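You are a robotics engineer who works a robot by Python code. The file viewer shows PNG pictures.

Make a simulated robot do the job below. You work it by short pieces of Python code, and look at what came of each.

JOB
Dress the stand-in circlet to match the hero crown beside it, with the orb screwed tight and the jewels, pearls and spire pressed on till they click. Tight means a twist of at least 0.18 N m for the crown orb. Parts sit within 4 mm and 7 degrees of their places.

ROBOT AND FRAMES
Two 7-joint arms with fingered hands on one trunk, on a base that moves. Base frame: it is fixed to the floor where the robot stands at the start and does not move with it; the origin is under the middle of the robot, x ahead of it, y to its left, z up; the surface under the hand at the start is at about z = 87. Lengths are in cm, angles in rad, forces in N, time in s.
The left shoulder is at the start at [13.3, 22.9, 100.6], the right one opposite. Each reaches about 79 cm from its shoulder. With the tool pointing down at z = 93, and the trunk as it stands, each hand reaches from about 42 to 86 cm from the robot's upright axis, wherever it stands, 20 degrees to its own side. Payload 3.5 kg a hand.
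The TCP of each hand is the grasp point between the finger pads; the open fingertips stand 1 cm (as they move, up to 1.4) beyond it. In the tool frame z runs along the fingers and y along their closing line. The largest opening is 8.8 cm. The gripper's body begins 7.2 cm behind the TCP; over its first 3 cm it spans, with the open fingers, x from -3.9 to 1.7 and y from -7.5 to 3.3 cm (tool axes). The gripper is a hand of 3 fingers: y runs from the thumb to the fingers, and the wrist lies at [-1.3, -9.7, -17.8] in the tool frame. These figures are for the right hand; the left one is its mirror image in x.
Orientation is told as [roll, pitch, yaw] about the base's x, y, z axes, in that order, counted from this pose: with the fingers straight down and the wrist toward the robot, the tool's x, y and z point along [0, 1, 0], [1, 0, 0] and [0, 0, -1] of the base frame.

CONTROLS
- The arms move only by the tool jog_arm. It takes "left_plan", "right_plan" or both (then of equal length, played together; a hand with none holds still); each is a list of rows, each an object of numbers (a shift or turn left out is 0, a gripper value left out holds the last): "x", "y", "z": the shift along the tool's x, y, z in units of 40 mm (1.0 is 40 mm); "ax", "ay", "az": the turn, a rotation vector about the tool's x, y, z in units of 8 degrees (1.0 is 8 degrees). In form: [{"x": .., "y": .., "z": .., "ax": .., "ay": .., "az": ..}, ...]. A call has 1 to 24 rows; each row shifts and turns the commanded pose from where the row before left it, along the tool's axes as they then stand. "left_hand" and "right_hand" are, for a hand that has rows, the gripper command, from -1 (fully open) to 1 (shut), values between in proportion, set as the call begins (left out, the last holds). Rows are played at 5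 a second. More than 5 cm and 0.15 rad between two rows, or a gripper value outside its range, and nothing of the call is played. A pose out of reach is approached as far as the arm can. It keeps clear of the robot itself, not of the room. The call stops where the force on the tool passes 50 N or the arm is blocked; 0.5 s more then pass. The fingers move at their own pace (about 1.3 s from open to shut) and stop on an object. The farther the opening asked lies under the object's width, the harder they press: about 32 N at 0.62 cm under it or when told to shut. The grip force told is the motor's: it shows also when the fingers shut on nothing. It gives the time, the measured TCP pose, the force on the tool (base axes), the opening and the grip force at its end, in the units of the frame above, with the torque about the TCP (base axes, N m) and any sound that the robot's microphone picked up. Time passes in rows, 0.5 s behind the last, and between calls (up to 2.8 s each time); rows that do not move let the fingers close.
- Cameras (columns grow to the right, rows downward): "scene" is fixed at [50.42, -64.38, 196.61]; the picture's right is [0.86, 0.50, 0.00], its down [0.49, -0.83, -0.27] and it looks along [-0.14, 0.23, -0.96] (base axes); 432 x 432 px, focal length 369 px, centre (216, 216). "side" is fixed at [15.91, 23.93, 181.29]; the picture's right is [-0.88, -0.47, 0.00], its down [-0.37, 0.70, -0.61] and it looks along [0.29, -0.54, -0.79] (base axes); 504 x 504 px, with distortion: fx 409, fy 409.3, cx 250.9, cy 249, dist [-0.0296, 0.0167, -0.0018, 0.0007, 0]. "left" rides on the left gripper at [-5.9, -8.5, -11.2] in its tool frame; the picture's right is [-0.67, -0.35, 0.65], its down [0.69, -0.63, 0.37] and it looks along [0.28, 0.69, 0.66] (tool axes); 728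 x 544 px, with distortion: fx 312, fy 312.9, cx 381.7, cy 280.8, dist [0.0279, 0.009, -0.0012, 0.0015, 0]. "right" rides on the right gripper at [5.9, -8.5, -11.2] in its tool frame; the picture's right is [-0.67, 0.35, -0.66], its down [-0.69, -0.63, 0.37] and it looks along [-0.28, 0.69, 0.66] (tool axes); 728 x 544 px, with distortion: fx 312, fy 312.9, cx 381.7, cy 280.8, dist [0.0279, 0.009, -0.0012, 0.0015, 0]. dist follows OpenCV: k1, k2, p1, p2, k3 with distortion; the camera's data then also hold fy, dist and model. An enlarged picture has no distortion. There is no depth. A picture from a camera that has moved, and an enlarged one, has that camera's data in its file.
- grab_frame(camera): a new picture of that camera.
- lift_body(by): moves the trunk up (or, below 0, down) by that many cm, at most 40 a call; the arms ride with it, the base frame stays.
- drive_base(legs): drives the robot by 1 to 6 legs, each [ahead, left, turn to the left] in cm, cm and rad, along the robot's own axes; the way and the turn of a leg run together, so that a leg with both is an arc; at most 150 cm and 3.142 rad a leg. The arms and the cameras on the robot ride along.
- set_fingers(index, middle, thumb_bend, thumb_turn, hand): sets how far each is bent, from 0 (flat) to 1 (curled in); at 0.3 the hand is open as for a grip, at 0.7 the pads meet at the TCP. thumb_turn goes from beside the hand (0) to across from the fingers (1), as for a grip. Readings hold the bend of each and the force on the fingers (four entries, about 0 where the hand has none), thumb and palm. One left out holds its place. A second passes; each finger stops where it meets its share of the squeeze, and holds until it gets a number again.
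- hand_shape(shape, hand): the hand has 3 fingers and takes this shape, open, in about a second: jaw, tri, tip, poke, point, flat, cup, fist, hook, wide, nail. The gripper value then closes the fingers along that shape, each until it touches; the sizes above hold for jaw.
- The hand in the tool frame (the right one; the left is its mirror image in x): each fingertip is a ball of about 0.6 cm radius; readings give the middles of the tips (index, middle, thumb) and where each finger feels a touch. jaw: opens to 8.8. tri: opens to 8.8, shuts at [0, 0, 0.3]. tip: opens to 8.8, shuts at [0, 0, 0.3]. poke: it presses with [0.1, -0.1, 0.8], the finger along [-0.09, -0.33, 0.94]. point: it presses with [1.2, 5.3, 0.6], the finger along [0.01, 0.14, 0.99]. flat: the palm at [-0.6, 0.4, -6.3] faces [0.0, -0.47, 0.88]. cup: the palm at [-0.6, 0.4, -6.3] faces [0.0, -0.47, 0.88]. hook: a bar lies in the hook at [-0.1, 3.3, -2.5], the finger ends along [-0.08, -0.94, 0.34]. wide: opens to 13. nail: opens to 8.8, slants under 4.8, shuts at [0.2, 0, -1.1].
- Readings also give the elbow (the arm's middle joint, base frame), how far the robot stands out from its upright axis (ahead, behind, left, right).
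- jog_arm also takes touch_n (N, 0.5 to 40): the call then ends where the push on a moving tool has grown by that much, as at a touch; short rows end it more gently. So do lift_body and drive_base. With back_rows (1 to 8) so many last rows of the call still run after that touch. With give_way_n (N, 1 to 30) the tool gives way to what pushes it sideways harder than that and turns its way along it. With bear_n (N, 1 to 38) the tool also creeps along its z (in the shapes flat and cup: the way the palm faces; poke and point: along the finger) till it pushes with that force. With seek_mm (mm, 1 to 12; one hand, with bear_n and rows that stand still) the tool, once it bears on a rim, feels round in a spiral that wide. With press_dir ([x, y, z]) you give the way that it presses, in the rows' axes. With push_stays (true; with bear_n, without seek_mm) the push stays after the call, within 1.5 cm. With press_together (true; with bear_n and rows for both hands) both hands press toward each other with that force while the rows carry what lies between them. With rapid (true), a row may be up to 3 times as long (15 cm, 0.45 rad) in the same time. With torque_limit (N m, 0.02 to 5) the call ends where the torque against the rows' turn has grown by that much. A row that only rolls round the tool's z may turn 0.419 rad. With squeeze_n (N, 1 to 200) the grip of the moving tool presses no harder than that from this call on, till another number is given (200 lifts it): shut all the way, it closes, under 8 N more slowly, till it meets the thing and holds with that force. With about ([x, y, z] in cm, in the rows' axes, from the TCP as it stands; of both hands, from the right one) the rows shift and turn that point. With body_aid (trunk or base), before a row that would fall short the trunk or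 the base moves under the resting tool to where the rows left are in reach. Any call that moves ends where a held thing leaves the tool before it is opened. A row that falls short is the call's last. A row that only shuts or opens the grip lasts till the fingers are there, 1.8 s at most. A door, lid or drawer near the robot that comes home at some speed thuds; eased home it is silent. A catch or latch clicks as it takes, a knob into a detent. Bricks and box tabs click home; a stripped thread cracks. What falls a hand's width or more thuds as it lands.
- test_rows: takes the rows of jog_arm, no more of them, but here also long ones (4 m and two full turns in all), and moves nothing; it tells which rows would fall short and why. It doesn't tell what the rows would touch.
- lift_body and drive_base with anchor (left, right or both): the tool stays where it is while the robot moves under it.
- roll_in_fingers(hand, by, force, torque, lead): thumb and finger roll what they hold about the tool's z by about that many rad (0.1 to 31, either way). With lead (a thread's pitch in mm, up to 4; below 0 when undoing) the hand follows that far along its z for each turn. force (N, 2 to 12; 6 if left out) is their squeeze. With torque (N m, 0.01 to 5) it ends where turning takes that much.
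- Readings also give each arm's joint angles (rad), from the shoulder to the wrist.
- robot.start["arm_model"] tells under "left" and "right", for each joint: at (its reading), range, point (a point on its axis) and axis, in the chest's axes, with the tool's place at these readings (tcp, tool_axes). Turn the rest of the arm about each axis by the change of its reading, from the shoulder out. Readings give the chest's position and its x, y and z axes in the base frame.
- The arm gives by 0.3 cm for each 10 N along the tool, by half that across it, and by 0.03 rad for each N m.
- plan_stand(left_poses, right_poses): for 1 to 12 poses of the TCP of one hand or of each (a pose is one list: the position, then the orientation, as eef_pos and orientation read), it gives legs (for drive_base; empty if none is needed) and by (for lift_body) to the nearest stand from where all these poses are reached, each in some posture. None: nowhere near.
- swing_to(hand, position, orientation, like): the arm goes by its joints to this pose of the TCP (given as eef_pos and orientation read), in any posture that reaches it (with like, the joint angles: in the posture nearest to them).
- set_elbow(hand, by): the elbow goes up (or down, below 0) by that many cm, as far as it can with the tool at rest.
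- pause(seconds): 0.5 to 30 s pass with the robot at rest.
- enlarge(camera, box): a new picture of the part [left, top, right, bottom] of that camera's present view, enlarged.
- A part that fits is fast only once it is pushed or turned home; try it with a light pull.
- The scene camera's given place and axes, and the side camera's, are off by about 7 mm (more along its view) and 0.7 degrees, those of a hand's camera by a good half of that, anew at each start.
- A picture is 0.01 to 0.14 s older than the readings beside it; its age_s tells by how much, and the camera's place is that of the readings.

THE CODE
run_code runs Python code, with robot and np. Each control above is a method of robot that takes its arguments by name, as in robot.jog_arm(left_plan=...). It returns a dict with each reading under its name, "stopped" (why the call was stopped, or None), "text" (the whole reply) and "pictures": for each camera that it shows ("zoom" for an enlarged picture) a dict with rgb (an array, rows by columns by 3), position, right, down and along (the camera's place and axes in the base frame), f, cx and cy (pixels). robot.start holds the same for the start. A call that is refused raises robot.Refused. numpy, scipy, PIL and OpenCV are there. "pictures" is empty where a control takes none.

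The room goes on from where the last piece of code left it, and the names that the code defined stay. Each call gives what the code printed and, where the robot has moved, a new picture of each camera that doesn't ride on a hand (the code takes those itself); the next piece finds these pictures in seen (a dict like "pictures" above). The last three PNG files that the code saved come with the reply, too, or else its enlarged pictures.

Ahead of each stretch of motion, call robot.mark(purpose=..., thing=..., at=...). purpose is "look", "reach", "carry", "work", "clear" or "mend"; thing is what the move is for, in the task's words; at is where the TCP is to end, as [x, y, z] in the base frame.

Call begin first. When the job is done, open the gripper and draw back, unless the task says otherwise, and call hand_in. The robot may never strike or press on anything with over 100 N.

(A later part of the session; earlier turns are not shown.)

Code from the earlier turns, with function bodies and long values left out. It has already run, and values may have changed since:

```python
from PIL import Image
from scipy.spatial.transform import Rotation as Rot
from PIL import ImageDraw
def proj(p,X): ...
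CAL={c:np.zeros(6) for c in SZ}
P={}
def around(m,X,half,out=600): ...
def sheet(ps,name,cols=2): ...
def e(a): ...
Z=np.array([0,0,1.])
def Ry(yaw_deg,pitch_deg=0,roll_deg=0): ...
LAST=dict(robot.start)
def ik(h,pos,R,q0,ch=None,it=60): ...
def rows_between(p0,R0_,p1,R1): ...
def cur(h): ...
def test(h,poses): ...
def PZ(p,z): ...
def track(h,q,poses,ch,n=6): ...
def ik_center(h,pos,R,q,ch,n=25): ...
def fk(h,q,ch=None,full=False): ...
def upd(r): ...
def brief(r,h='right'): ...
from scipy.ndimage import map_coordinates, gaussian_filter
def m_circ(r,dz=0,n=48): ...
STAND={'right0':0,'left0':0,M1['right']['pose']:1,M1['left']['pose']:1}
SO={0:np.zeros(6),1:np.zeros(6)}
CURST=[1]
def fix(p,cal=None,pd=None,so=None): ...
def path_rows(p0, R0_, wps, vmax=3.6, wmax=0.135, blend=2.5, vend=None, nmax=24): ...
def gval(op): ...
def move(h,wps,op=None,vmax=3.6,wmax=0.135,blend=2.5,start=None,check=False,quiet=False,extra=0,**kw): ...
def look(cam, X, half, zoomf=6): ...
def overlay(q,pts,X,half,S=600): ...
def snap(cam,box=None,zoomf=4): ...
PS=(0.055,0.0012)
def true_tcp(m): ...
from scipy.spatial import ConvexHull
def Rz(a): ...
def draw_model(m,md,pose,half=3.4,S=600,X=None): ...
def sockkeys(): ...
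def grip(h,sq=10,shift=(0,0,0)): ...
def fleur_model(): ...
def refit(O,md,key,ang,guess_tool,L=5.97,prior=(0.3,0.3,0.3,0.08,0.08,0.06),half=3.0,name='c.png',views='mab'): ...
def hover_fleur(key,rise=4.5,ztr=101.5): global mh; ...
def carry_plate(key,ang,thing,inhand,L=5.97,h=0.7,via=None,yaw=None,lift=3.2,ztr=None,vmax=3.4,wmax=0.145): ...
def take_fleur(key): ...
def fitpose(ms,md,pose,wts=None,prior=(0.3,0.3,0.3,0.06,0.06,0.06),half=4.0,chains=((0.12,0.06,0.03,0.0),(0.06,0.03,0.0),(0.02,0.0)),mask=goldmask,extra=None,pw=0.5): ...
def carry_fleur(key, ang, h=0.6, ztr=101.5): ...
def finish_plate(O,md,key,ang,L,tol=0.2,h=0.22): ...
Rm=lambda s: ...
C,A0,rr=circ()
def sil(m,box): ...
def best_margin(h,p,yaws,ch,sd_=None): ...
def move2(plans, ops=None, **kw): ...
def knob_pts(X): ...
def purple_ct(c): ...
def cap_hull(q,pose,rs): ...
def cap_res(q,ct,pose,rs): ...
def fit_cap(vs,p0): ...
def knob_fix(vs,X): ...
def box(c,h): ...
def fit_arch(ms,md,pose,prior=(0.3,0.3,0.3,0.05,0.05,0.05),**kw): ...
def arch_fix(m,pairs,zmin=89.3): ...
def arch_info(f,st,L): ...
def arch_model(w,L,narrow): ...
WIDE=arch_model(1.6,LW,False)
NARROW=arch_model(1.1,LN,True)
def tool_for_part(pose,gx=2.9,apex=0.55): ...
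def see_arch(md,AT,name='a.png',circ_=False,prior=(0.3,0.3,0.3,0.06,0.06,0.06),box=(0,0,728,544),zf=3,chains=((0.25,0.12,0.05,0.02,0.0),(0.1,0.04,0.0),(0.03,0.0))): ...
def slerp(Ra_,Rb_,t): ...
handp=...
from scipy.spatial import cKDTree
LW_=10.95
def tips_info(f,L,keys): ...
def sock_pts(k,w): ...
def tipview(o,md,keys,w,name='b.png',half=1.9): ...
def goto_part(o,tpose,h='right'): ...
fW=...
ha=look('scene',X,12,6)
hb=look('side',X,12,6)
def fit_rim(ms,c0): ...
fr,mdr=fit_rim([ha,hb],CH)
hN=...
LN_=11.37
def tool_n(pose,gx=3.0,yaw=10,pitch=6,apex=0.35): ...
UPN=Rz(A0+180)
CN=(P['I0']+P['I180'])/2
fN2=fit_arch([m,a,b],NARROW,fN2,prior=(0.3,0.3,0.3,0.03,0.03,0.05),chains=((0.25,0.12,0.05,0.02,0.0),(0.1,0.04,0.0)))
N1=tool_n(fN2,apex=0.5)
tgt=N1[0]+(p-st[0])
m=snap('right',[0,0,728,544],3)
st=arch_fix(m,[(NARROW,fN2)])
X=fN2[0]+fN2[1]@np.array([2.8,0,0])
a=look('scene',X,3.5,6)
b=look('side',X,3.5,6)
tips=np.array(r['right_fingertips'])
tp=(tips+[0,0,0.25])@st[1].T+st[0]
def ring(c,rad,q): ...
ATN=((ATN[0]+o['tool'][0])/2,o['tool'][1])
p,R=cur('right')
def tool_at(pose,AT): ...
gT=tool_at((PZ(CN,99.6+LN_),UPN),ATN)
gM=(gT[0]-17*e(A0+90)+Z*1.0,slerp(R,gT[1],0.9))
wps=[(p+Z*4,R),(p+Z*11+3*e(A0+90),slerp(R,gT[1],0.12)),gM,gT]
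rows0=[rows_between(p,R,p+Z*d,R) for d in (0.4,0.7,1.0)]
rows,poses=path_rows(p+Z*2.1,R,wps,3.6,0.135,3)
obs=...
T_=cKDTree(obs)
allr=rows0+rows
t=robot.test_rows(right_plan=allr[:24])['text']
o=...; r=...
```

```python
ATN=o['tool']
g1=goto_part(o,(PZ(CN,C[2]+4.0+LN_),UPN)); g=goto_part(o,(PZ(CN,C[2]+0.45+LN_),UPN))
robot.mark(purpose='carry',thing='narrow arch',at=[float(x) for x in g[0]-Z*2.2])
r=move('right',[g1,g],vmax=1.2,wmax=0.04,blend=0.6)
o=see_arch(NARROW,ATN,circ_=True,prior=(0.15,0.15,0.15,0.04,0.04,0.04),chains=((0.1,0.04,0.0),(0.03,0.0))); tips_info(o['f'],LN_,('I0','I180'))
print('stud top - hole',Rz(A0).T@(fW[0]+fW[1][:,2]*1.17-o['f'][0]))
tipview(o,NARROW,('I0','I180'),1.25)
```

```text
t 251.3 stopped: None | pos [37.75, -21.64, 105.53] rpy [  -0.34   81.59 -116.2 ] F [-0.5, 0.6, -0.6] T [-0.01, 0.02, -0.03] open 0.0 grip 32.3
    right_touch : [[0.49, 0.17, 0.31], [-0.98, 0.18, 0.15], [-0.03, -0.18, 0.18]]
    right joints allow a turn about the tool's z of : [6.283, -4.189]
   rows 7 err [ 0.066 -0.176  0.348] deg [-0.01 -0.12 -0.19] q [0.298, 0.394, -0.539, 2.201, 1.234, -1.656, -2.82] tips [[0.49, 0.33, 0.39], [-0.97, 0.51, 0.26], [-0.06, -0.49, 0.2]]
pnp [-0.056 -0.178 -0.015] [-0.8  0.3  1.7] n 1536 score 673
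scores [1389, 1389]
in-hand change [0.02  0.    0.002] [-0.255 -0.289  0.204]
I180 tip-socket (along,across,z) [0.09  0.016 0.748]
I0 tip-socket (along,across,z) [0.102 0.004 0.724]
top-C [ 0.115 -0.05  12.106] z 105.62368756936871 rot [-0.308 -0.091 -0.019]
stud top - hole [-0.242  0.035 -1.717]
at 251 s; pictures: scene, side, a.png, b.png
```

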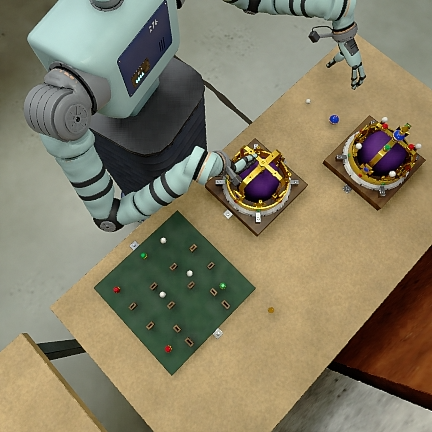

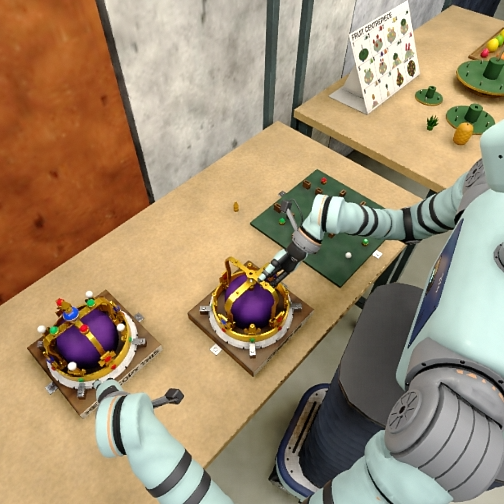

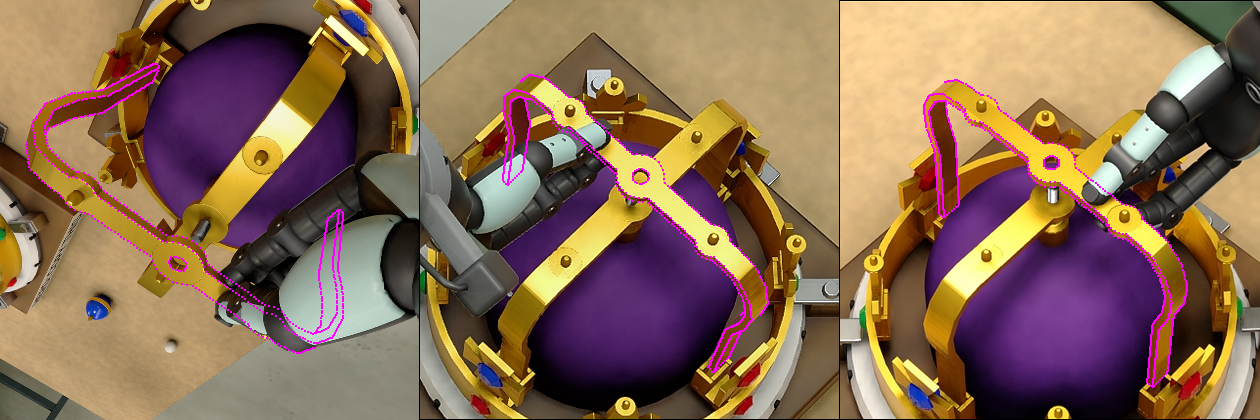

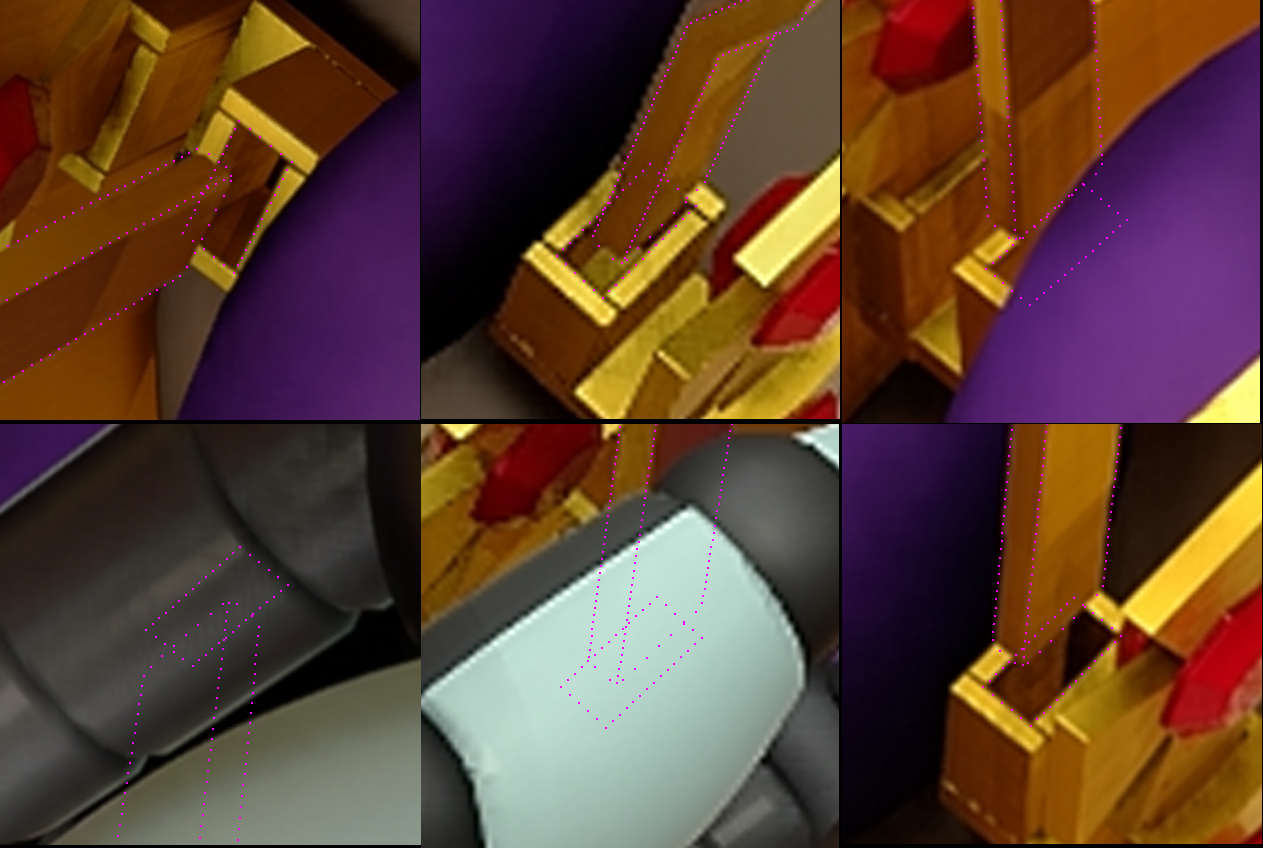

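```python
ATN=o['tool']; p,R=cur('right'); u=e(A0)
p1=p-0.14*u-Z*0.3
rows=[rows_between(p,R,p1,R)]+[rows_between(p1,R,p1-Z*d,R) for d in (0.25,0.2,0.2,0.2)]
r=upd(robot.jog_arm(right_plan=rows,touch_n=4)); brief(r)
o=see_arch(NARROW,ATN,circ_=True,prior=(0.15,0.15,0.15,0.04,0.04,0.04),chains=((0.1,0.04,0.0),(0.03,0.0))); tips_info(o['f'],LN_,('I0','I180'))
print('stud top - hole',Rz(A0).T@(fW[0]+fW[1][:,2]*1.17-o['f'][0]))
X=PZ(C,103.8); sheet([around(v,X,1.8,450) for v in (o['m'],o['a'],o['b'])],'b.png',3)
```

```text
t 252.6 stopped: None | pos [37.67, -21.46, 104.43] rpy [   0.     81.53 -115.85] F [-0.2, -0.7, -1.8] T [0.01, 0.0, -0.03] open 0.0 grip 32.2
    right_touch : [[0.44, 0.16, 0.39], [-0.97, 0.21, 0.16], [0.0, -0.19, 0.19]]
    right joints allow a turn about the tool's z of : [6.283, -4.189]
pnp [-0.067 -0.119 -0.01 ] [-2.3  2.2  2.1] n 1536 score 659
scores [1331, 1331]
in-hand change [ 0.001 -0.03  -0.004] [0.204 0.125 0.119]
I180 tip-socket (along,across,z) [-0.058  0.005 -0.298]
I0 tip-socket (along,across,z) [-0.045  0.033 -0.313]
top-C [-0.039  0.026 11.065] z 104.58204745648042 rot [ 0.031 -0.057  0.136]
stud top - hole [-0.088 -0.041 -0.675]
at 253 s; pictures: scene, side, a.png, b.png
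```

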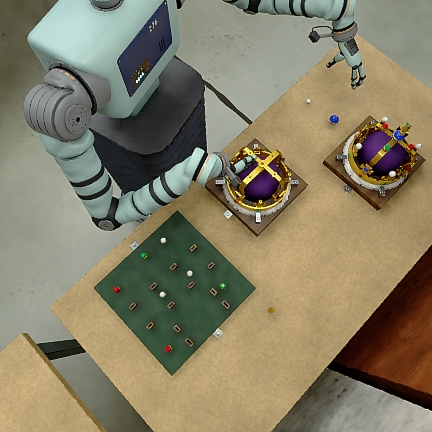

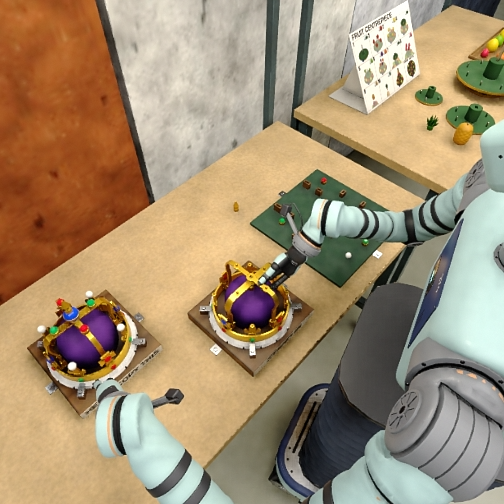

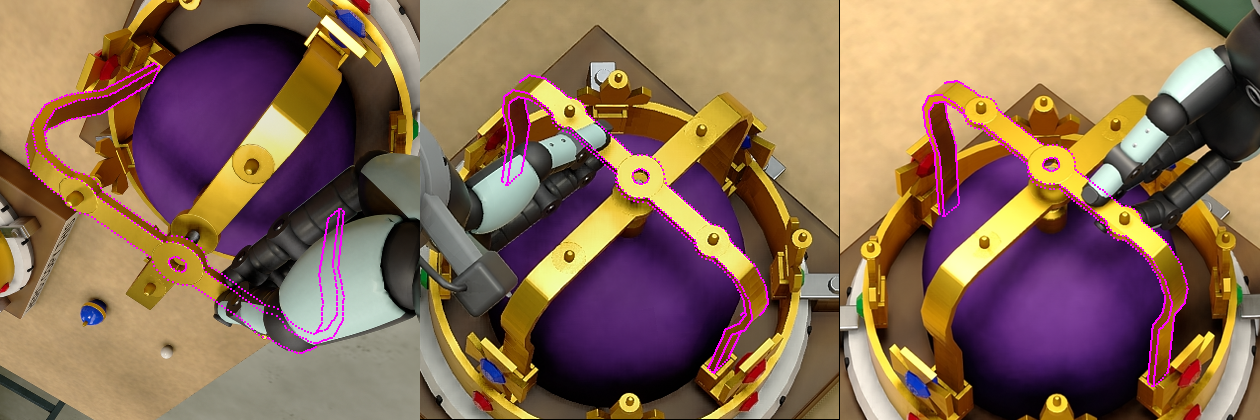

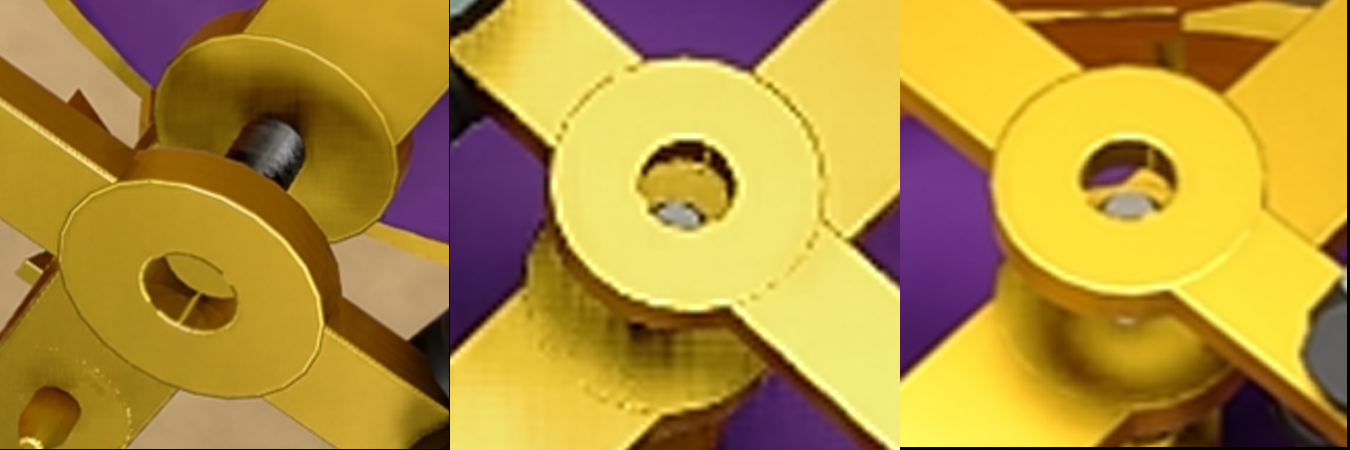

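```python
ATN=o['tool']; p,R=cur('right')
p1=p-0.03*u-0.02*e(A0+90)-Z*0.25
rows=[rows_between(p,R,p1,R)]+[rows_between(p1,R,p1-Z*d,R) for d in (0.25,0.3,0.3,0.25,0.15,0.12,0.1)]
r=upd(robot.jog_arm(right_plan=rows,touch_n=4)); brief(r)
o=see_arch(NARROW,ATN,circ_=True,prior=(0.15,0.15,0.15,0.04,0.04,0.04),chains=((0.1,0.04,0.0),(0.03,0.0))); tips_info(o['f'],LN_,('I0','I180'))
X=PZ(C,103.3); sheet([around(v,X,2.5,450) for v in (o['m'],o['a'],o['b'])],'b.png',3)
```

```text
t 254.7 stopped: stopped in row 8 (right hand): the force on the tool changed by as much as was asked; the commanded pose now lies on the row's line, as far along as the tool got | pos [37.51, -21.53, 102.94] rpy [   0.06   81.53 -115.85] F [0.6, -0.7, -1.1] T [0.03, 0.03, -0.02] open 0.0 grip 32.1
    right_touch : [[0.35, 0.11, 0.38], [-1.01, 0.07, 0.21], [0.01, -0.27, 0.16]]
    right joints allow a turn about the tool's z of : [5.411, -4.189]
    stopped in row 8 (right hand) : the force on the tool changed by as much as was asked; the commanded pose now lies on the row's line, as far along as the tool got
pnp [ 0.006 -0.128  0.024] [-1.8  0.4  1.1] n 1536 score 599
scores [1282, 1282]
in-hand change [ 0.006 -0.047  0.005] [-0.08  -0.023  0.255]
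I180 tip-socket (along,across,z) [-0.009 -0.046 -1.73 ]
I0 tip-socket (along,across,z) [ 0.003  0.042 -1.725]
top-C [-0.007 -0.     9.642] z 103.15982218341297 rot [0.003 0.022 0.377]
at 255 s; pictures: scene, side, a.png, b.png
```

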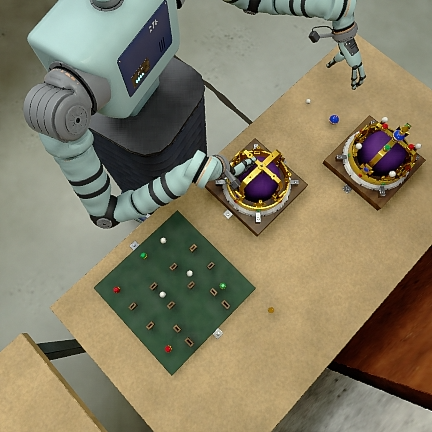

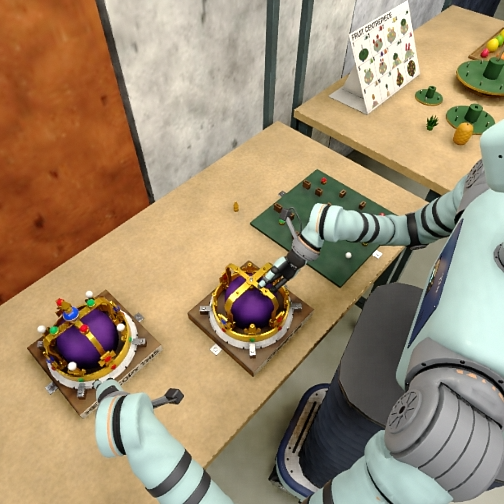

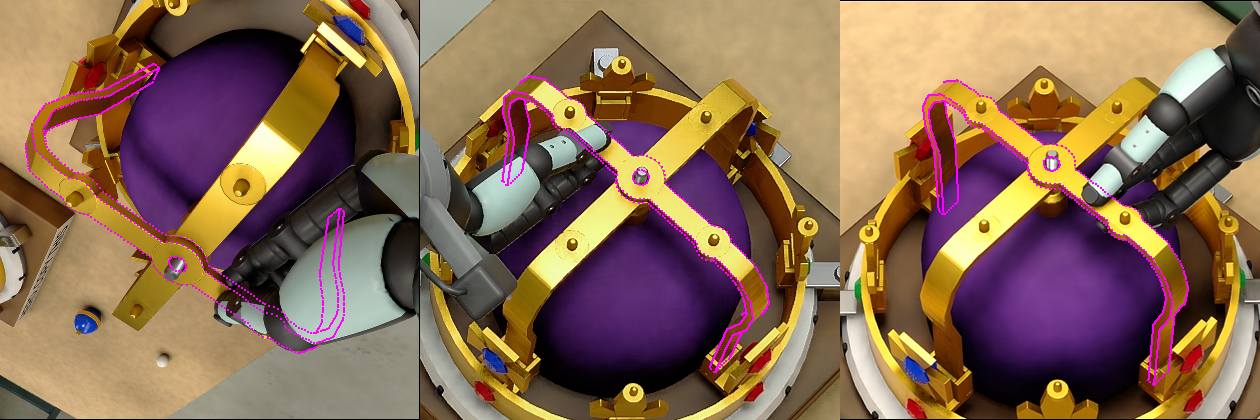

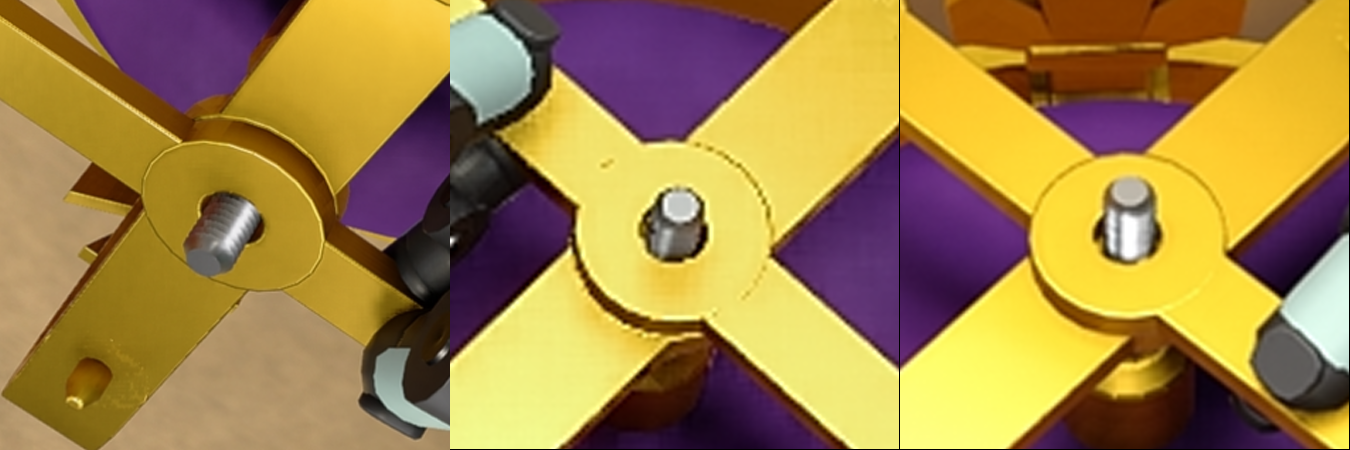

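```python
fNs=o['f']
Xo=P['orbpin']-Z*1.8
ml=look('left',Xo,3.0,6); a=look('scene',Xo,3,6); b=look('side',Xo,3,6)
Xh=PZ(fr[0],106.2)
sheet([around(ml,Xo,2.6,520),around(a,Xo,2.6,520),around(b,Xo,2.6,520),around(ha,Xh,4.5,520),around(hb,Xh,4.5,520),around(look('left',Xh,5,6),Xh,4.5,520)],'a.png',3)
```

```text
at 255 s; pictures: a.png
```

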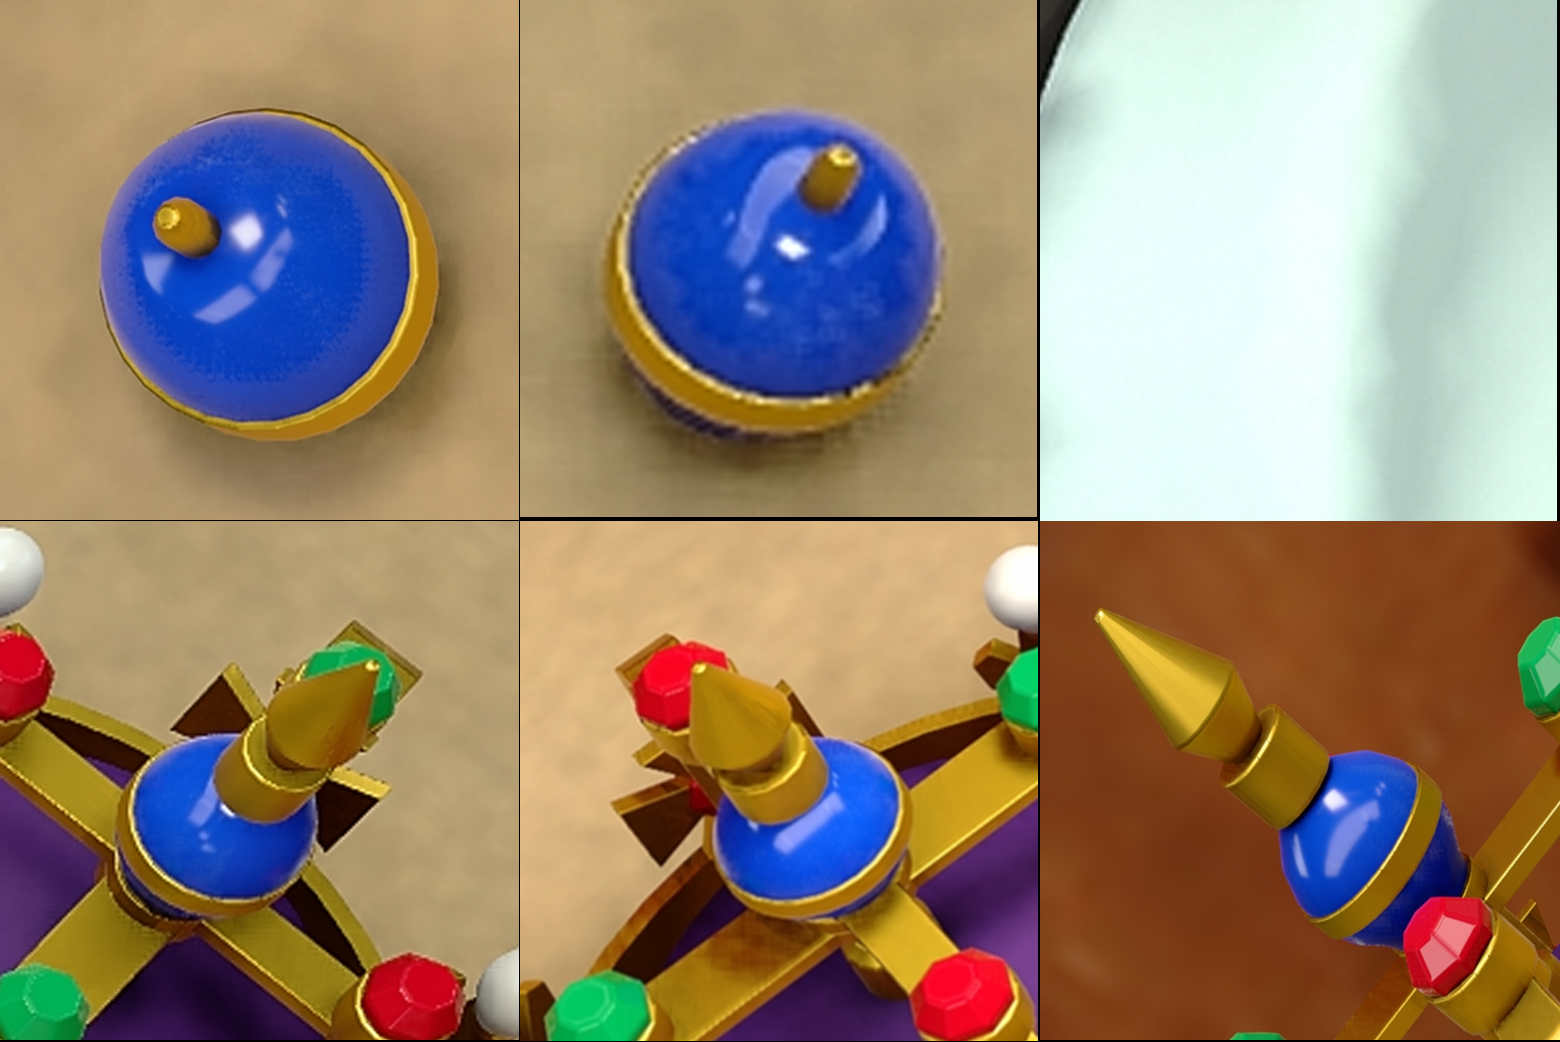

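```python
mh=look('left',Xh-Z*1,7,6)
def vplane(m,c,z0,z1,half,ppc=110,grid=0.5,lines=None):
    q=fix(m); d=c-q['position']; d[2]=0; d/=np.linalg.norm(d); uu=np.cross(d,Z)
    xs=np.arange(-half,half,1/ppc); zs=np.arange(z1,z0,-1/ppc); Xg,Zg=np.meshgrid(xs,zs)
    pts=PZ(c,0)+Xg.reshape(-1,1)*uu+Zg.reshape(-1,1)*Z; uv=proj(q,pts)
    im=np.stack([map_coordinates(m['rgb'][...,k].astype(float),[uv[:,1],uv[:,0]],order=1) for k in range(3)],1).reshape(len(zs),len(xs),3).clip(0,255).astype(np.uint8)
    im=Image.fromarray(im); dr=ImageDraw.Draw(im)
    for z in np.arange(np.ceil(z0/grid)*grid,z1,grid):
        y=(z1-z)*ppc; dr.line([(0,y),(12,y)],fill=(255,255,255)); dr.text((14,y-5),'%.1f'%z,fill=(255,255,255))
        for x in np.arange(-np.floor(half/grid)*grid,half,grid): dr.ellipse([((x+half)*ppc-1,y-1),((x+half)*ppc+1,y+1)],fill=(255,255,255) if abs(x)>0.01 else (255,0,255))
    return im
hc=hN[0]
sheet([vplane(mh,hc,102,111,3.0),vplane(ha,hc,102,111,3.0),vplane(hb,hc,102,111,3.0)],'a.png',3); print(fix(mh)['position'],hc)
```

```text
[ 37.459  10.771 115.874] [ 69.001   4.626 103.127]
at 255 s; pictures: a.png
```

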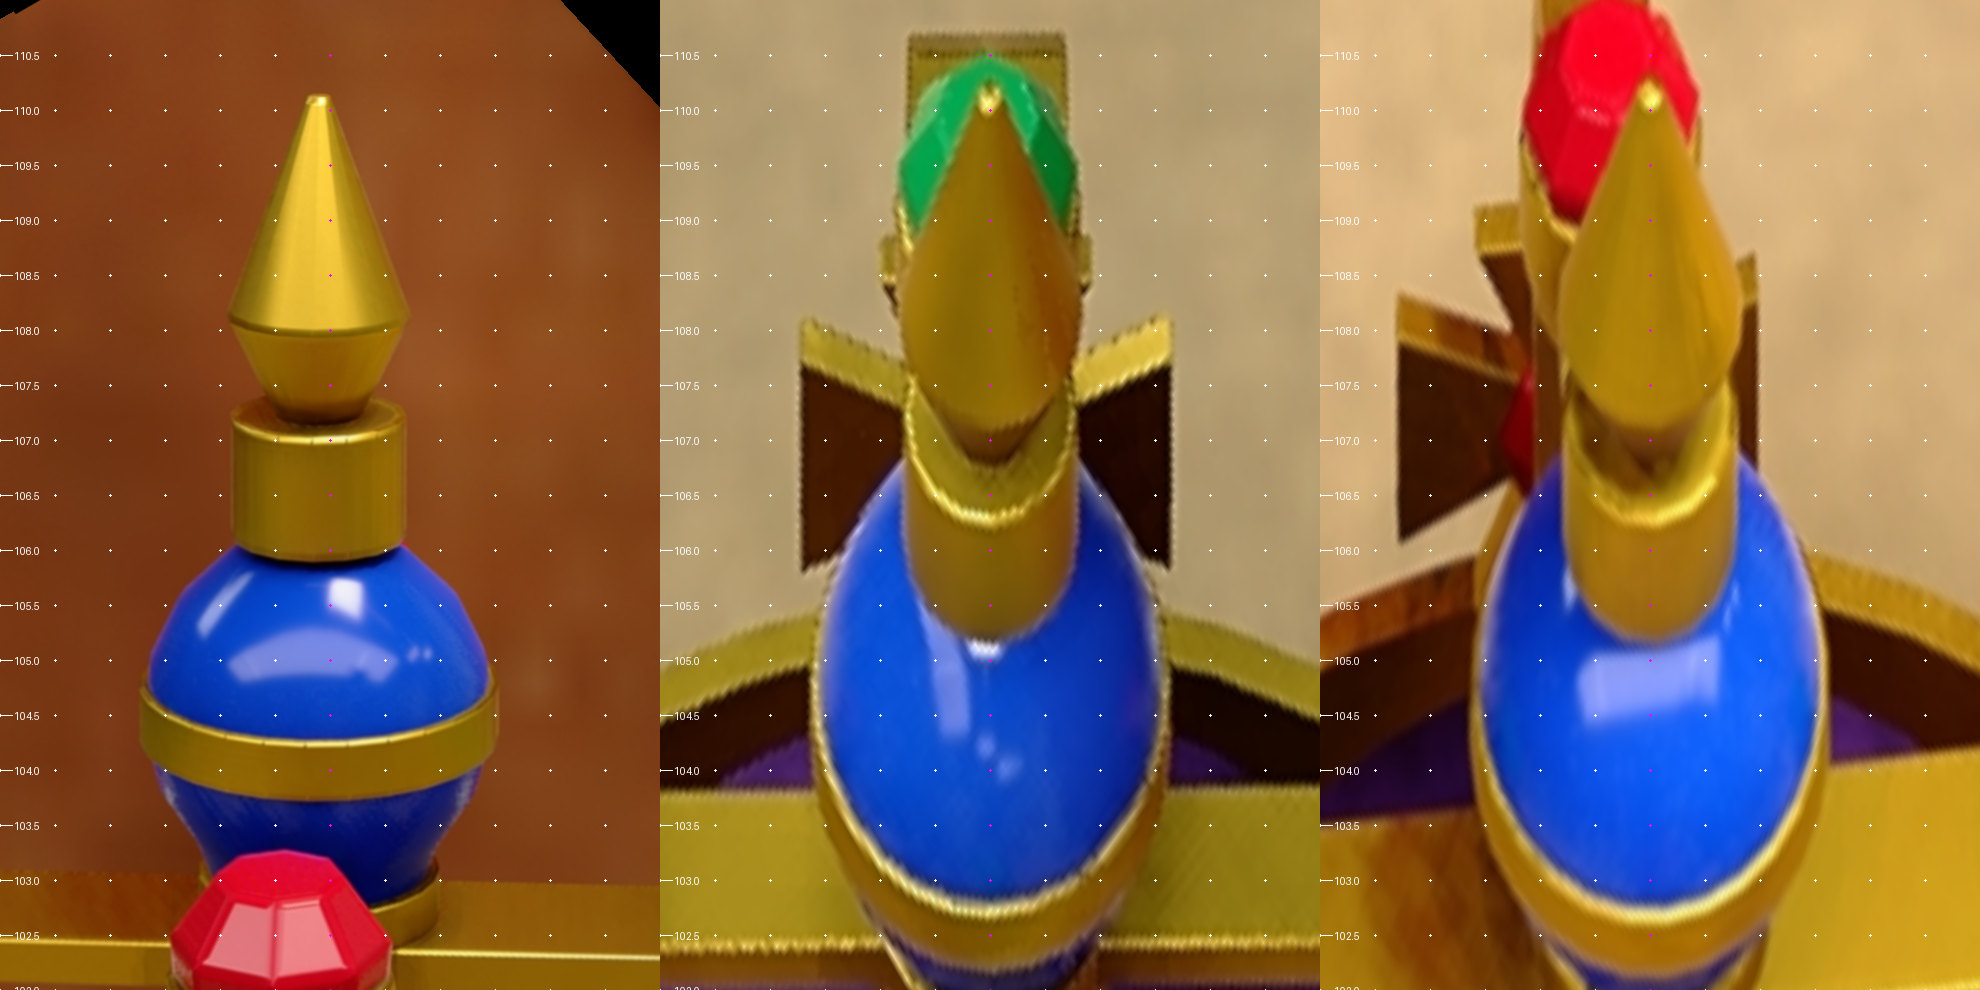

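```python
print(CAL, SO, PS)
for yaw in (30,15,0,-15,-30,-45,-60,-90,-120,-150,-165):
    t=test('left',[(PZ(C,112),Ry(-45)),(PZ(C,105),Ry(-45)),(PZ(C,105),Ry((yaw-45)/2)),(PZ(C,105),Ry(yaw))])['text']; print(yaw,t[:230].replace('\n',' | '))
```

```text
{'scene': array([ 0.297, -0.427, -0.237,  0.009, -0.002, -0.002]), 'side': array([-0.145, -0.134,  0.78 ,  0.   ,  0.002, -0.004]), 'left': array([ 0.177, -0.195,  0.066, -0.002, -0.004,  0.006]), 'right': array([-0.056,  0.099, -0.386,  0.002, -0.002,  0.   ])} {0: array([ 0.028, -0.029,  0.006,  0.   , -0.   , -0.   ]), 1: array([0., 0., 0., 0., 0., 0.]), 2: array([0., 0., 0., 0., 0., 0.])} (0.055, 0.0012)
30 every row is in reach | left fingertips at the last pose, as now bent (base frame): [[44.7, -19.9, 104.9], [44.1, -18.7, 104.8], [35.9, -24.4, 105.0]]
15 every row is in reach | left fingertips at the last pose, as now bent (base frame): [[45.1, -21.2, 104.9], [44.8, -19.8, 104.8], [35.4, -23.2, 105.0]]
0 every row is in reach | left fingertips at the last pose, as now bent (base frame): [[45.1, -22.5, 104.9], [45.2, -21.1, 104.8], [35.2, -21.9, 105.0]]
-15 every row is in reach | left fingertips at the last pose, as now bent (base frame): [[44.8, -23.7, 104.9], [45.3, -22.4, 104.8], [35.4, -20.6, 105.0]]
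-30 every row is in reach | left fingertips at the last pose, as now bent (base frame): [[44.2, -24.8, 104.9], [45.0, -23.7, 104.8], [35.9, -19.4, 105.0]]
-45 every row is in reach | left fingertips at the last pose, as now bent (base frame): [[43.3, -25.8, 104.9], [44.4, -24.9, 104.8], [36.7, -18.4, 105.0]]
-60 every row is in reach | left fingertips at the last pose, as now bent (base frame): [[42.2, -26.4, 104.9], [43.5, -25.8, 104.8], [37.8, -17.6, 105.0]]
-90 every row is in reach | left fingertips at the last pose, as now bent (base frame): [[39.7, -26.8, 104.9], [41.1, -26.9, 104.8], [40.3, -16.9, 105.0]]
-120 every row is in reach | left fingertips at the last pose, as now bent (base frame): [[37.3, -25.9, 104.9], [38.5, -26.7, 104.8], [42.8, -17.6, 105.0]]
-150 every row is in reach | left fingertips at the last pose, as now bent (base frame): [[35.7, -24.0, 104.9], [36.4, -25.2, 104.8], [44.6, -19.5, 105.0]]
-165 every row is in reach | left fingertips at the last pose, as now bent (base frame): [[35.4, -22.7, 104.9], [35.6, -24.1, 104.8], [45.1, -20.7, 105.0]]
at 255 s; pictures: scene, side
```

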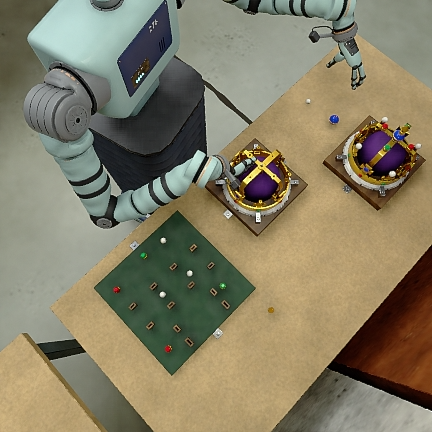

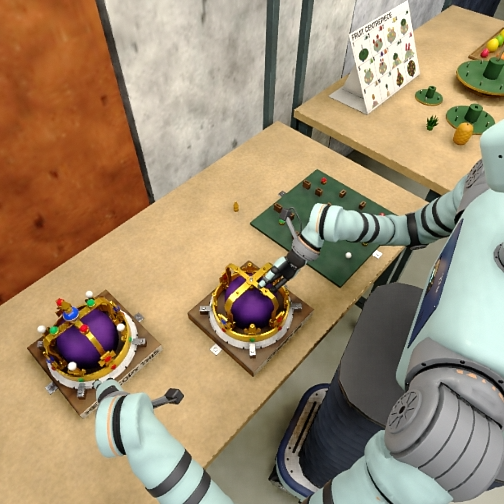

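```python
p,R=cur('right'); zh=R[:,2].copy(); zh[2]=0; zh/=np.linalg.norm(zh)
base=[(p-4*zh,R),(p-9*zh+Z*5,R),(PZ(P['G2b'],100),Ry(0))]
print(test('right',base)['text'])
spots={'g-':PZ(C-4.5*e(A0+90),103.3),'g+':PZ(C+4.5*e(A0+90),103.3),'r+':PZ(C+4.5*e(A0),103.7),'r-':PZ(C-4.5*e(A0),103.7)}
for a_ in (45,135,225,315): spots['p%d'%a_]=PZ(P['S%d'%a_],98.3)
for k in ('G1','G2b','R1','R2','pA','pB','pC','spire'): spots[k]=PZ(P[k],87.6)
for k,X in spots.items():
    ok=[]
    for yaw in (-60,-45,-30,-15,0,15,30,45,60,75,90,105,120):
        t=test('right',base+[(X+Z*10,Ry(yaw/2)),(X+Z*6,Ry(yaw)),(X,Ry(yaw))])['text']
        if 'every row' in t: ok.append(yaw)
    print(k,X.round(1),ok)
```

```text
right hand would fall short: row 3 (row 3: joint 3, 7 at its end (1 is at the shoulder); short by 18.9 cm and 1.501 rad; another posture of the arm reaches the last pose; with body_aid the robot looks for a place from which the rows are in reach)
right fingertips at the last pose, as now bent (base frame): [[47.4, -53.8, 99.6], [47.6, -55.2, 99.7], [46.5, -54.2, 99.8]]
g- [ 39.2 -26.3 103.3] []
g+ [ 41.5 -17.6 103.3] []
r+ [ 44.7 -23.1 103.7] []
r- [ 36.  -20.8 103.7] []
p45 [ 47.9 -17.5  98.3] []
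p135 [ 35.9 -14.3  98.3] []
p225 [ 32.7 -26.3  98.3] []
p315 [ 44.7 -29.5  98.3] []
G1 [ 22.1 -58.5  87.6] []
G2b [ 46.9 -54.2  87.6] []
R1 [ 20.9 -70.9  87.6] []
R2 [ 42.5 -76.9  87.6] []
pA [ 24.6 -51.6  87.6] []
pB [ 36.7 -56.   87.6] []
pC [ 33.1 -65.2  87.6] []
spire [ 62.4 -53.1  87.6] []
at 255 s; pictures: scene, side
```

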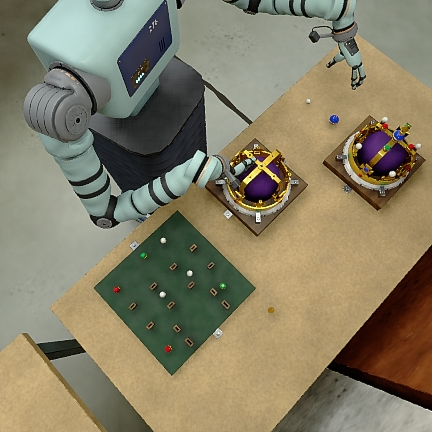

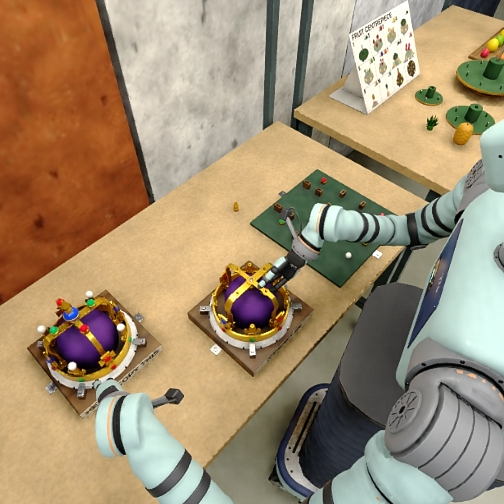

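```python
ch=(np.array(LAST['chest position']),np.array(LAST['chest axes']).T)
q0=np.array(LAST['right_joint angles']); print(fk('right',q0,ch),cur('right'))
wd=[(p-4*zh,R),(p-9*zh+Z*7,R)]
qa=track('right',q0,wd,ch)[-1][0]; print(qa)
tg=PZ(P['G2b'],99)
b_=ik_center('right',tg,Ry(0),ik('right',tg,Ry(0),np.array([0.55,0.86,-0.64,1.55,1.09,-1.27,0.9]),ch,30)[0],ch,6); qb=b_[0]; print(b_)
obs=np.vstack([WIDE['pts']@fW[1].T+fW[0],NARROW['pts']@fNs[1].T+fNs[0],[fW[0]+Z*1.2], np.array([C+9*e(a)*1+Z*z for a in range(0,360,5) for z in (0,2,4.6)])]); T_=cKDTree(obs)
for s in np.linspace(0,1,11):
    pp,RR=fk('right',qa+(qb-qa)*s,ch); hp=np.vstack([handp,[[0,0,1.2]]])@RR.T+pp; print(round(s,1),pp.round(1),RR[:,2].round(2),'clr %.1f minz %.1f'%(T_.query(hp)[0].min(),hp[:,2].min()))
```

```text
(array([ 37.292, -21.449, 103.072]), array([[ 0.899, -0.06 ,  0.433],
       [-0.437, -0.135,  0.889],
       [ 0.005, -0.989, -0.148]])) (array([ 37.51, -21.53, 102.94]), array([[ 0.899, -0.064,  0.432],
       [-0.437, -0.133,  0.89 ],
       [ 0.   , -0.989, -0.147]]))
[ 0.203  0.676 -0.342  2.447  1.511 -1.673 -2.767]
(array([ 0.386,  1.071, -0.517,  1.865,  1.058, -1.262,  1.06 ]), np.float64(0.648626849215892), np.int64(3))
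0.0 [ 33.6 -29.6 109.9] [ 0.43  0.89 -0.15] clr 8.0 minz 106.9
0.1 [ 36.3 -32.1 108.1] [ 0.66  0.72 -0.21] clr 6.2 minz 105.0
0.2 [ 38.5 -34.9 106.2] [ 0.82  0.49 -0.32] clr 6.5 minz 103.3
0.3 [ 40.1 -37.9 104.4] [ 0.87  0.22 -0.44] clr 6.7 minz 102.1
0.4 [ 41.2 -40.8 102.7] [ 0.82 -0.03 -0.57] clr 7.5 minz 101.3
0.5 [ 41.9 -43.6 101.3] [ 0.69 -0.23 -0.69] clr 9.5 minz 100.5
0.6 [ 42.5 -46.  100.2] [ 0.5  -0.35 -0.8 ] clr 11.0 minz 99.2
0.7 [ 43.1 -48.2  99.4] [ 0.3  -0.37 -0.88] clr 12.4 minz 98.3
0.8 [ 44.  -50.2  98.9] [ 0.12 -0.3  -0.94] clr 15.2 minz 97.8
0.9 [ 45.3 -52.1  98.8] [ 0.02 -0.17 -0.99] clr 17.2 minz 97.6
1.0 [ 46.9 -54.2  99. ] [ 0.  0. -1.] clr 18.2 minz 97.8
at 255 s; pictures: none, as the robot has not moved
```

```python
def lathe(prof,n=32,rings=()):
    t=np.linspace(0,2*np.pi,n,endpoint=False); Vv=np.concatenate([np.stack([r*np.cos(t),r*np.sin(t),0*t+z],1) for r,z in prof])
    return dict(V=Vv,E=[],H=np.unique(ConvexHull(Vv).equations.round(5),axis=0))
def revmodel(solids,rings,step=0.07):
    pts=[];tan=[]
    for r_,z in rings:
        a_,b_=m_circ(r_,z,max(16,int(2*np.pi*r_/step))); pts.append(a_);tan.append(b_)
    return dict(parts=[lathe(s) for s in solids],pts=np.concatenate(pts),tan=np.concatenate(tan))
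ORB=revmodel([[(1.03,0),(1.36,0.7),(1.53,1.25),(1.53,1.75),(1.36,2.25),(1.05,2.65),(0.6,2.92),(0.2,3.0)],[(1.61,1.25),(1.61,1.75)],[(0.19,3.0),(0.19,3.35),(0.1,3.56)]],[(1.62,1.25),(1.62,1.75),(1.55,1.76),(1.04,0),(0.2,3.01),(0.105,3.57)])
def fit_rev(ms,md,pose,prior=(0.3,0.3,0.3,0.05,0.05,0.001),half=3.0,mask=None,chains=((0.12,0.06,0.03,0.0),(0.05,0.02,0.0)),**kw): return fitpose(ms,md,pose,prior=prior,half=half,mask=mask,chains=chains,**kw)
Xo=PZ(P['orbpin'],87.4); ml=look('left',Xo,3.3,6); a=look('scene',Xo,3.3,6)
fO=fit_rev([ml,a],ORB,(PZ(P['orbpin'],85.88),np.eye(3)),prior=(0.3,0.3,0.1,0.002,0.002,0.001)); print(fO[0])
fO1=fit_rev([a],ORB,(PZ(P['orbpin'],85.88),np.eye(3)),prior=(0.3,0.3,0.001,0.002,0.002,0.001)); print(fO1[0])
fO2=fit_rev([ml],ORB,(PZ(P['orbpin'],85.88),np.eye(3)),prior=(0.3,0.3,0.001,0.002,0.002,0.001)); print(fO2[0])
hO=fit_rev([ha,hb],ORB,(hN[0],np.eye(3))); print(hO[0],hO[1][:,2])
sheet([draw_model(ml,ORB,fO,2.4,450),draw_model(a,ORB,fO,2.4,450),draw_model(ha,ORB,hO,2.4,450),draw_model(hb,ORB,hO,2.4,450),draw_model(mh,ORB,hO,2.4,450)],'a.png',3)
print(true_tcp(ml),cur('left'))
```

```text
scores [715, 715]
[51.533 12.125 85.85 ]
scores [365, 365]
[51.489 12.075 85.88 ]
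scores [360, 360]
[51.52  12.124 85.88 ]
scores [818, 818]
[ 69.04    4.686 103.144] [-0.017 -0.033  0.999]
(array([ 47.154,  14.502, 104.755]), array([[ 0.258,  0.966,  0.   ],
       [ 0.966, -0.258, -0.003],
       [-0.002,  0.001, -1.   ]])) (array([ 47.11,  14.49, 104.67]), array([[ 0.257,  0.966, -0.002],
       [ 0.966, -0.257, -0.   ],
       [-0.001, -0.002, -1.   ]]))
at 255 s; pictures: a.png
```

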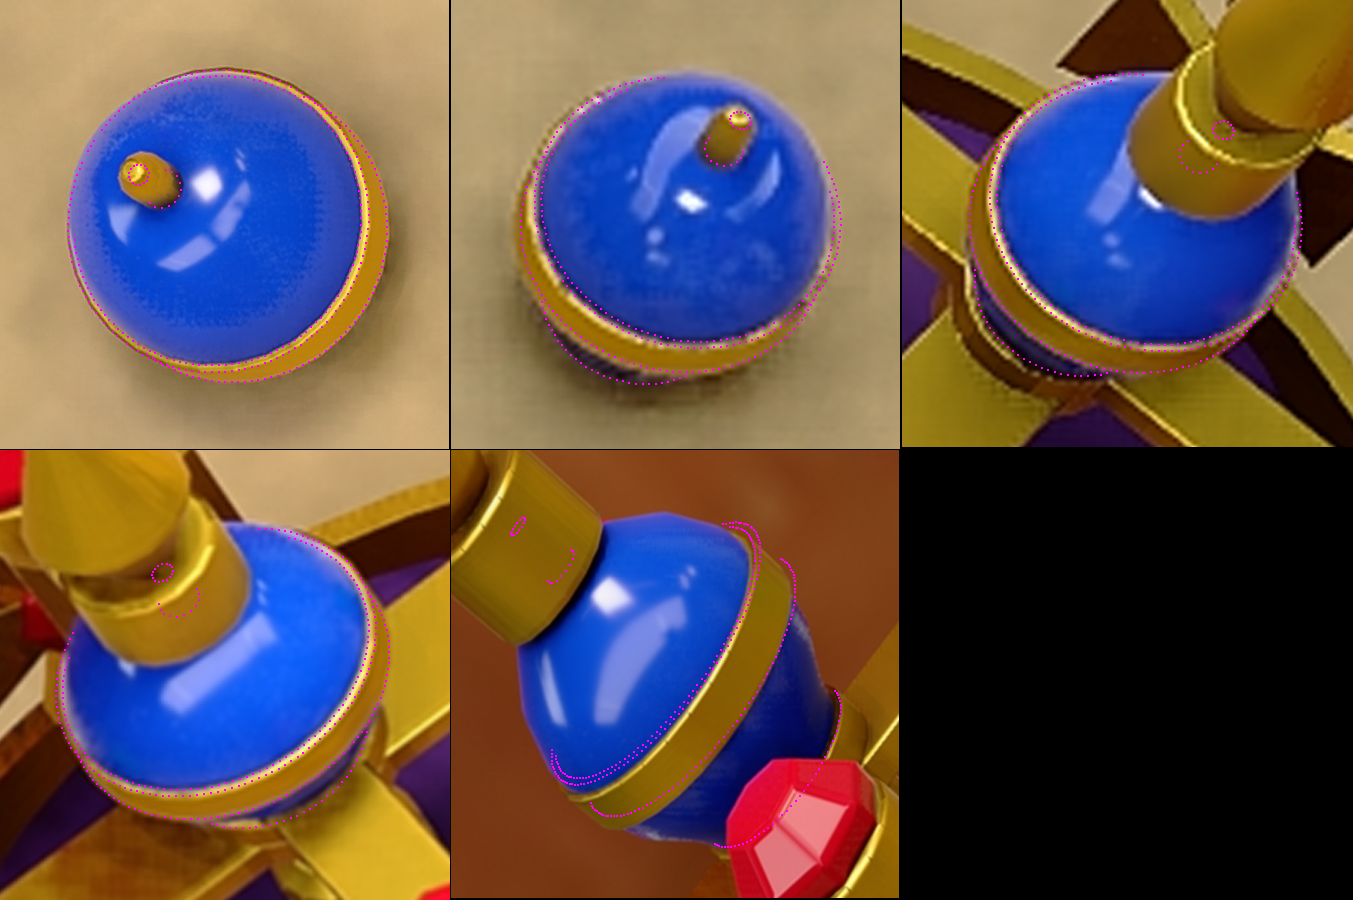

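```python
Oc=np.array([51.51,12.10,85.88])
RL=Ry(0); pL=Oc+Z*(1.5+0.33)-RL@np.array([0.2,0.0,0])
p,R=cur('right')
robot.mark(purpose='clear',thing='narrow arch',at=[float(x) for x in wd[-1][0]])
r=upd(robot.jog_arm(right_plan=[{'x':0.0}],right_hand=gval(1.4))); print(r['right_opening'],r['right_finger forces'],r['right_ft_force'])
rr,_=path_rows(p,R,[(p-3.5*zh,R),wd[1]],vmax=1.9,blend=1.2)
rl,_=path_rows(*cur('left'),[(pL+Z*3.6,RL)],vmax=2.0)
n=max(len(rr),len(rl)); print(len(rr),len(rl))
r=upd(robot.jog_arm(right_plan=rr+[{'x':0.0}]*(n-len(rr)),left_plan=rl+[{'x':0.0}]*(n-len(rl)),left_hand=gval(4.8))); brief(r); brief(r,'left')
robot.mark(purpose='reach',thing='green jewel',at=[float(x) for x in tg])
r=upd(robot.swing_to(hand='right',position=[float(x) for x in tg],orientation=[0.0,0.0,0.0],like=[float(x) for x in qb])); brief(r); print(r['right_joint angles'])
X=PZ(C,97.5); a=look('scene',X,11,6); b=look('side',X,11,6)
fNs=fit_arch([a,b],NARROW,fNs,prior=(0.3,0.3,0.3,0.03,0.03,0.05),chains=((0.1,0.04,0.0),)); tips_info(fNs,LN_,('I0','I180'))
fW=fit_arch([a,b],WIDE,fW,prior=(0.3,0.3,0.3,0.03,0.03,0.05),chains=((0.1,0.04,0.0),)); tips_info(fW,LW_,('I90','I270'))
sheet([around(v,X,11,650) for v in (a,b)],'a.png',2)
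```

```text
1.41 [0.1, 0.0, 0.0, 0.0, 0.1, 0.0] [-0.2, -0.4, 0.9]
9 9
t 258.8 stopped: None | pos [33.74, -29.67, 109.8] rpy [   0.11   81.7  -115.85] F [0.3, -0.1, -0.8] T [-0.02, 0.0, 0.02] open 1.37 grip 0.0
    left joints allow a turn about the tool's z of : [1.745, -2.269]
    right joints allow a turn about the tool's z of : [4.887, -0.175]
t 258.8 stopped: None | pos [51.58, 11.79, 91.5] rpy [ 0.06 -0.17 -0.23] F [-0.1, -0.2, -0.5] T [0.02, 0.0, 0.01] open 4.75 grip 0.0
    left joints allow a turn about the tool's z of : [1.745, -2.269]
    right joints allow a turn about the tool's z of : [4.887, -0.175]
t 262.3 stopped: None | pos [47.01, -54.29, 98.98] rpy [0.11 0.23 0.06] F [-0.2, -0.6, -0.6] T [-0.02, 0.04, -0.01] open 1.37 grip 0.0
[0.384, 1.08, -0.515, 1.883, 1.061, -1.272, 1.073]
scores [1071]
I180 tip-socket (along,across,z) [-0.077  0.004 -1.73 ]
I0 tip-socket (along,across,z) [-0.064 -0.012 -1.743]
top-C [-0.06  -0.015  9.634] z 103.15095858932918 rot [-0.062 -0.05  -0.039]
scores [959]
I90 tip-socket (along,across,z) [-0.036 -0.002 -1.706]
I270 tip-socket (along,across,z) [-0.06  -0.013 -1.714]
top-C [-0.054 -0.007  9.24 ] z 102.75747962311169 rot [-0.007 -0.036  0.045]
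at 262 s; pictures: scene, side, a.png
```

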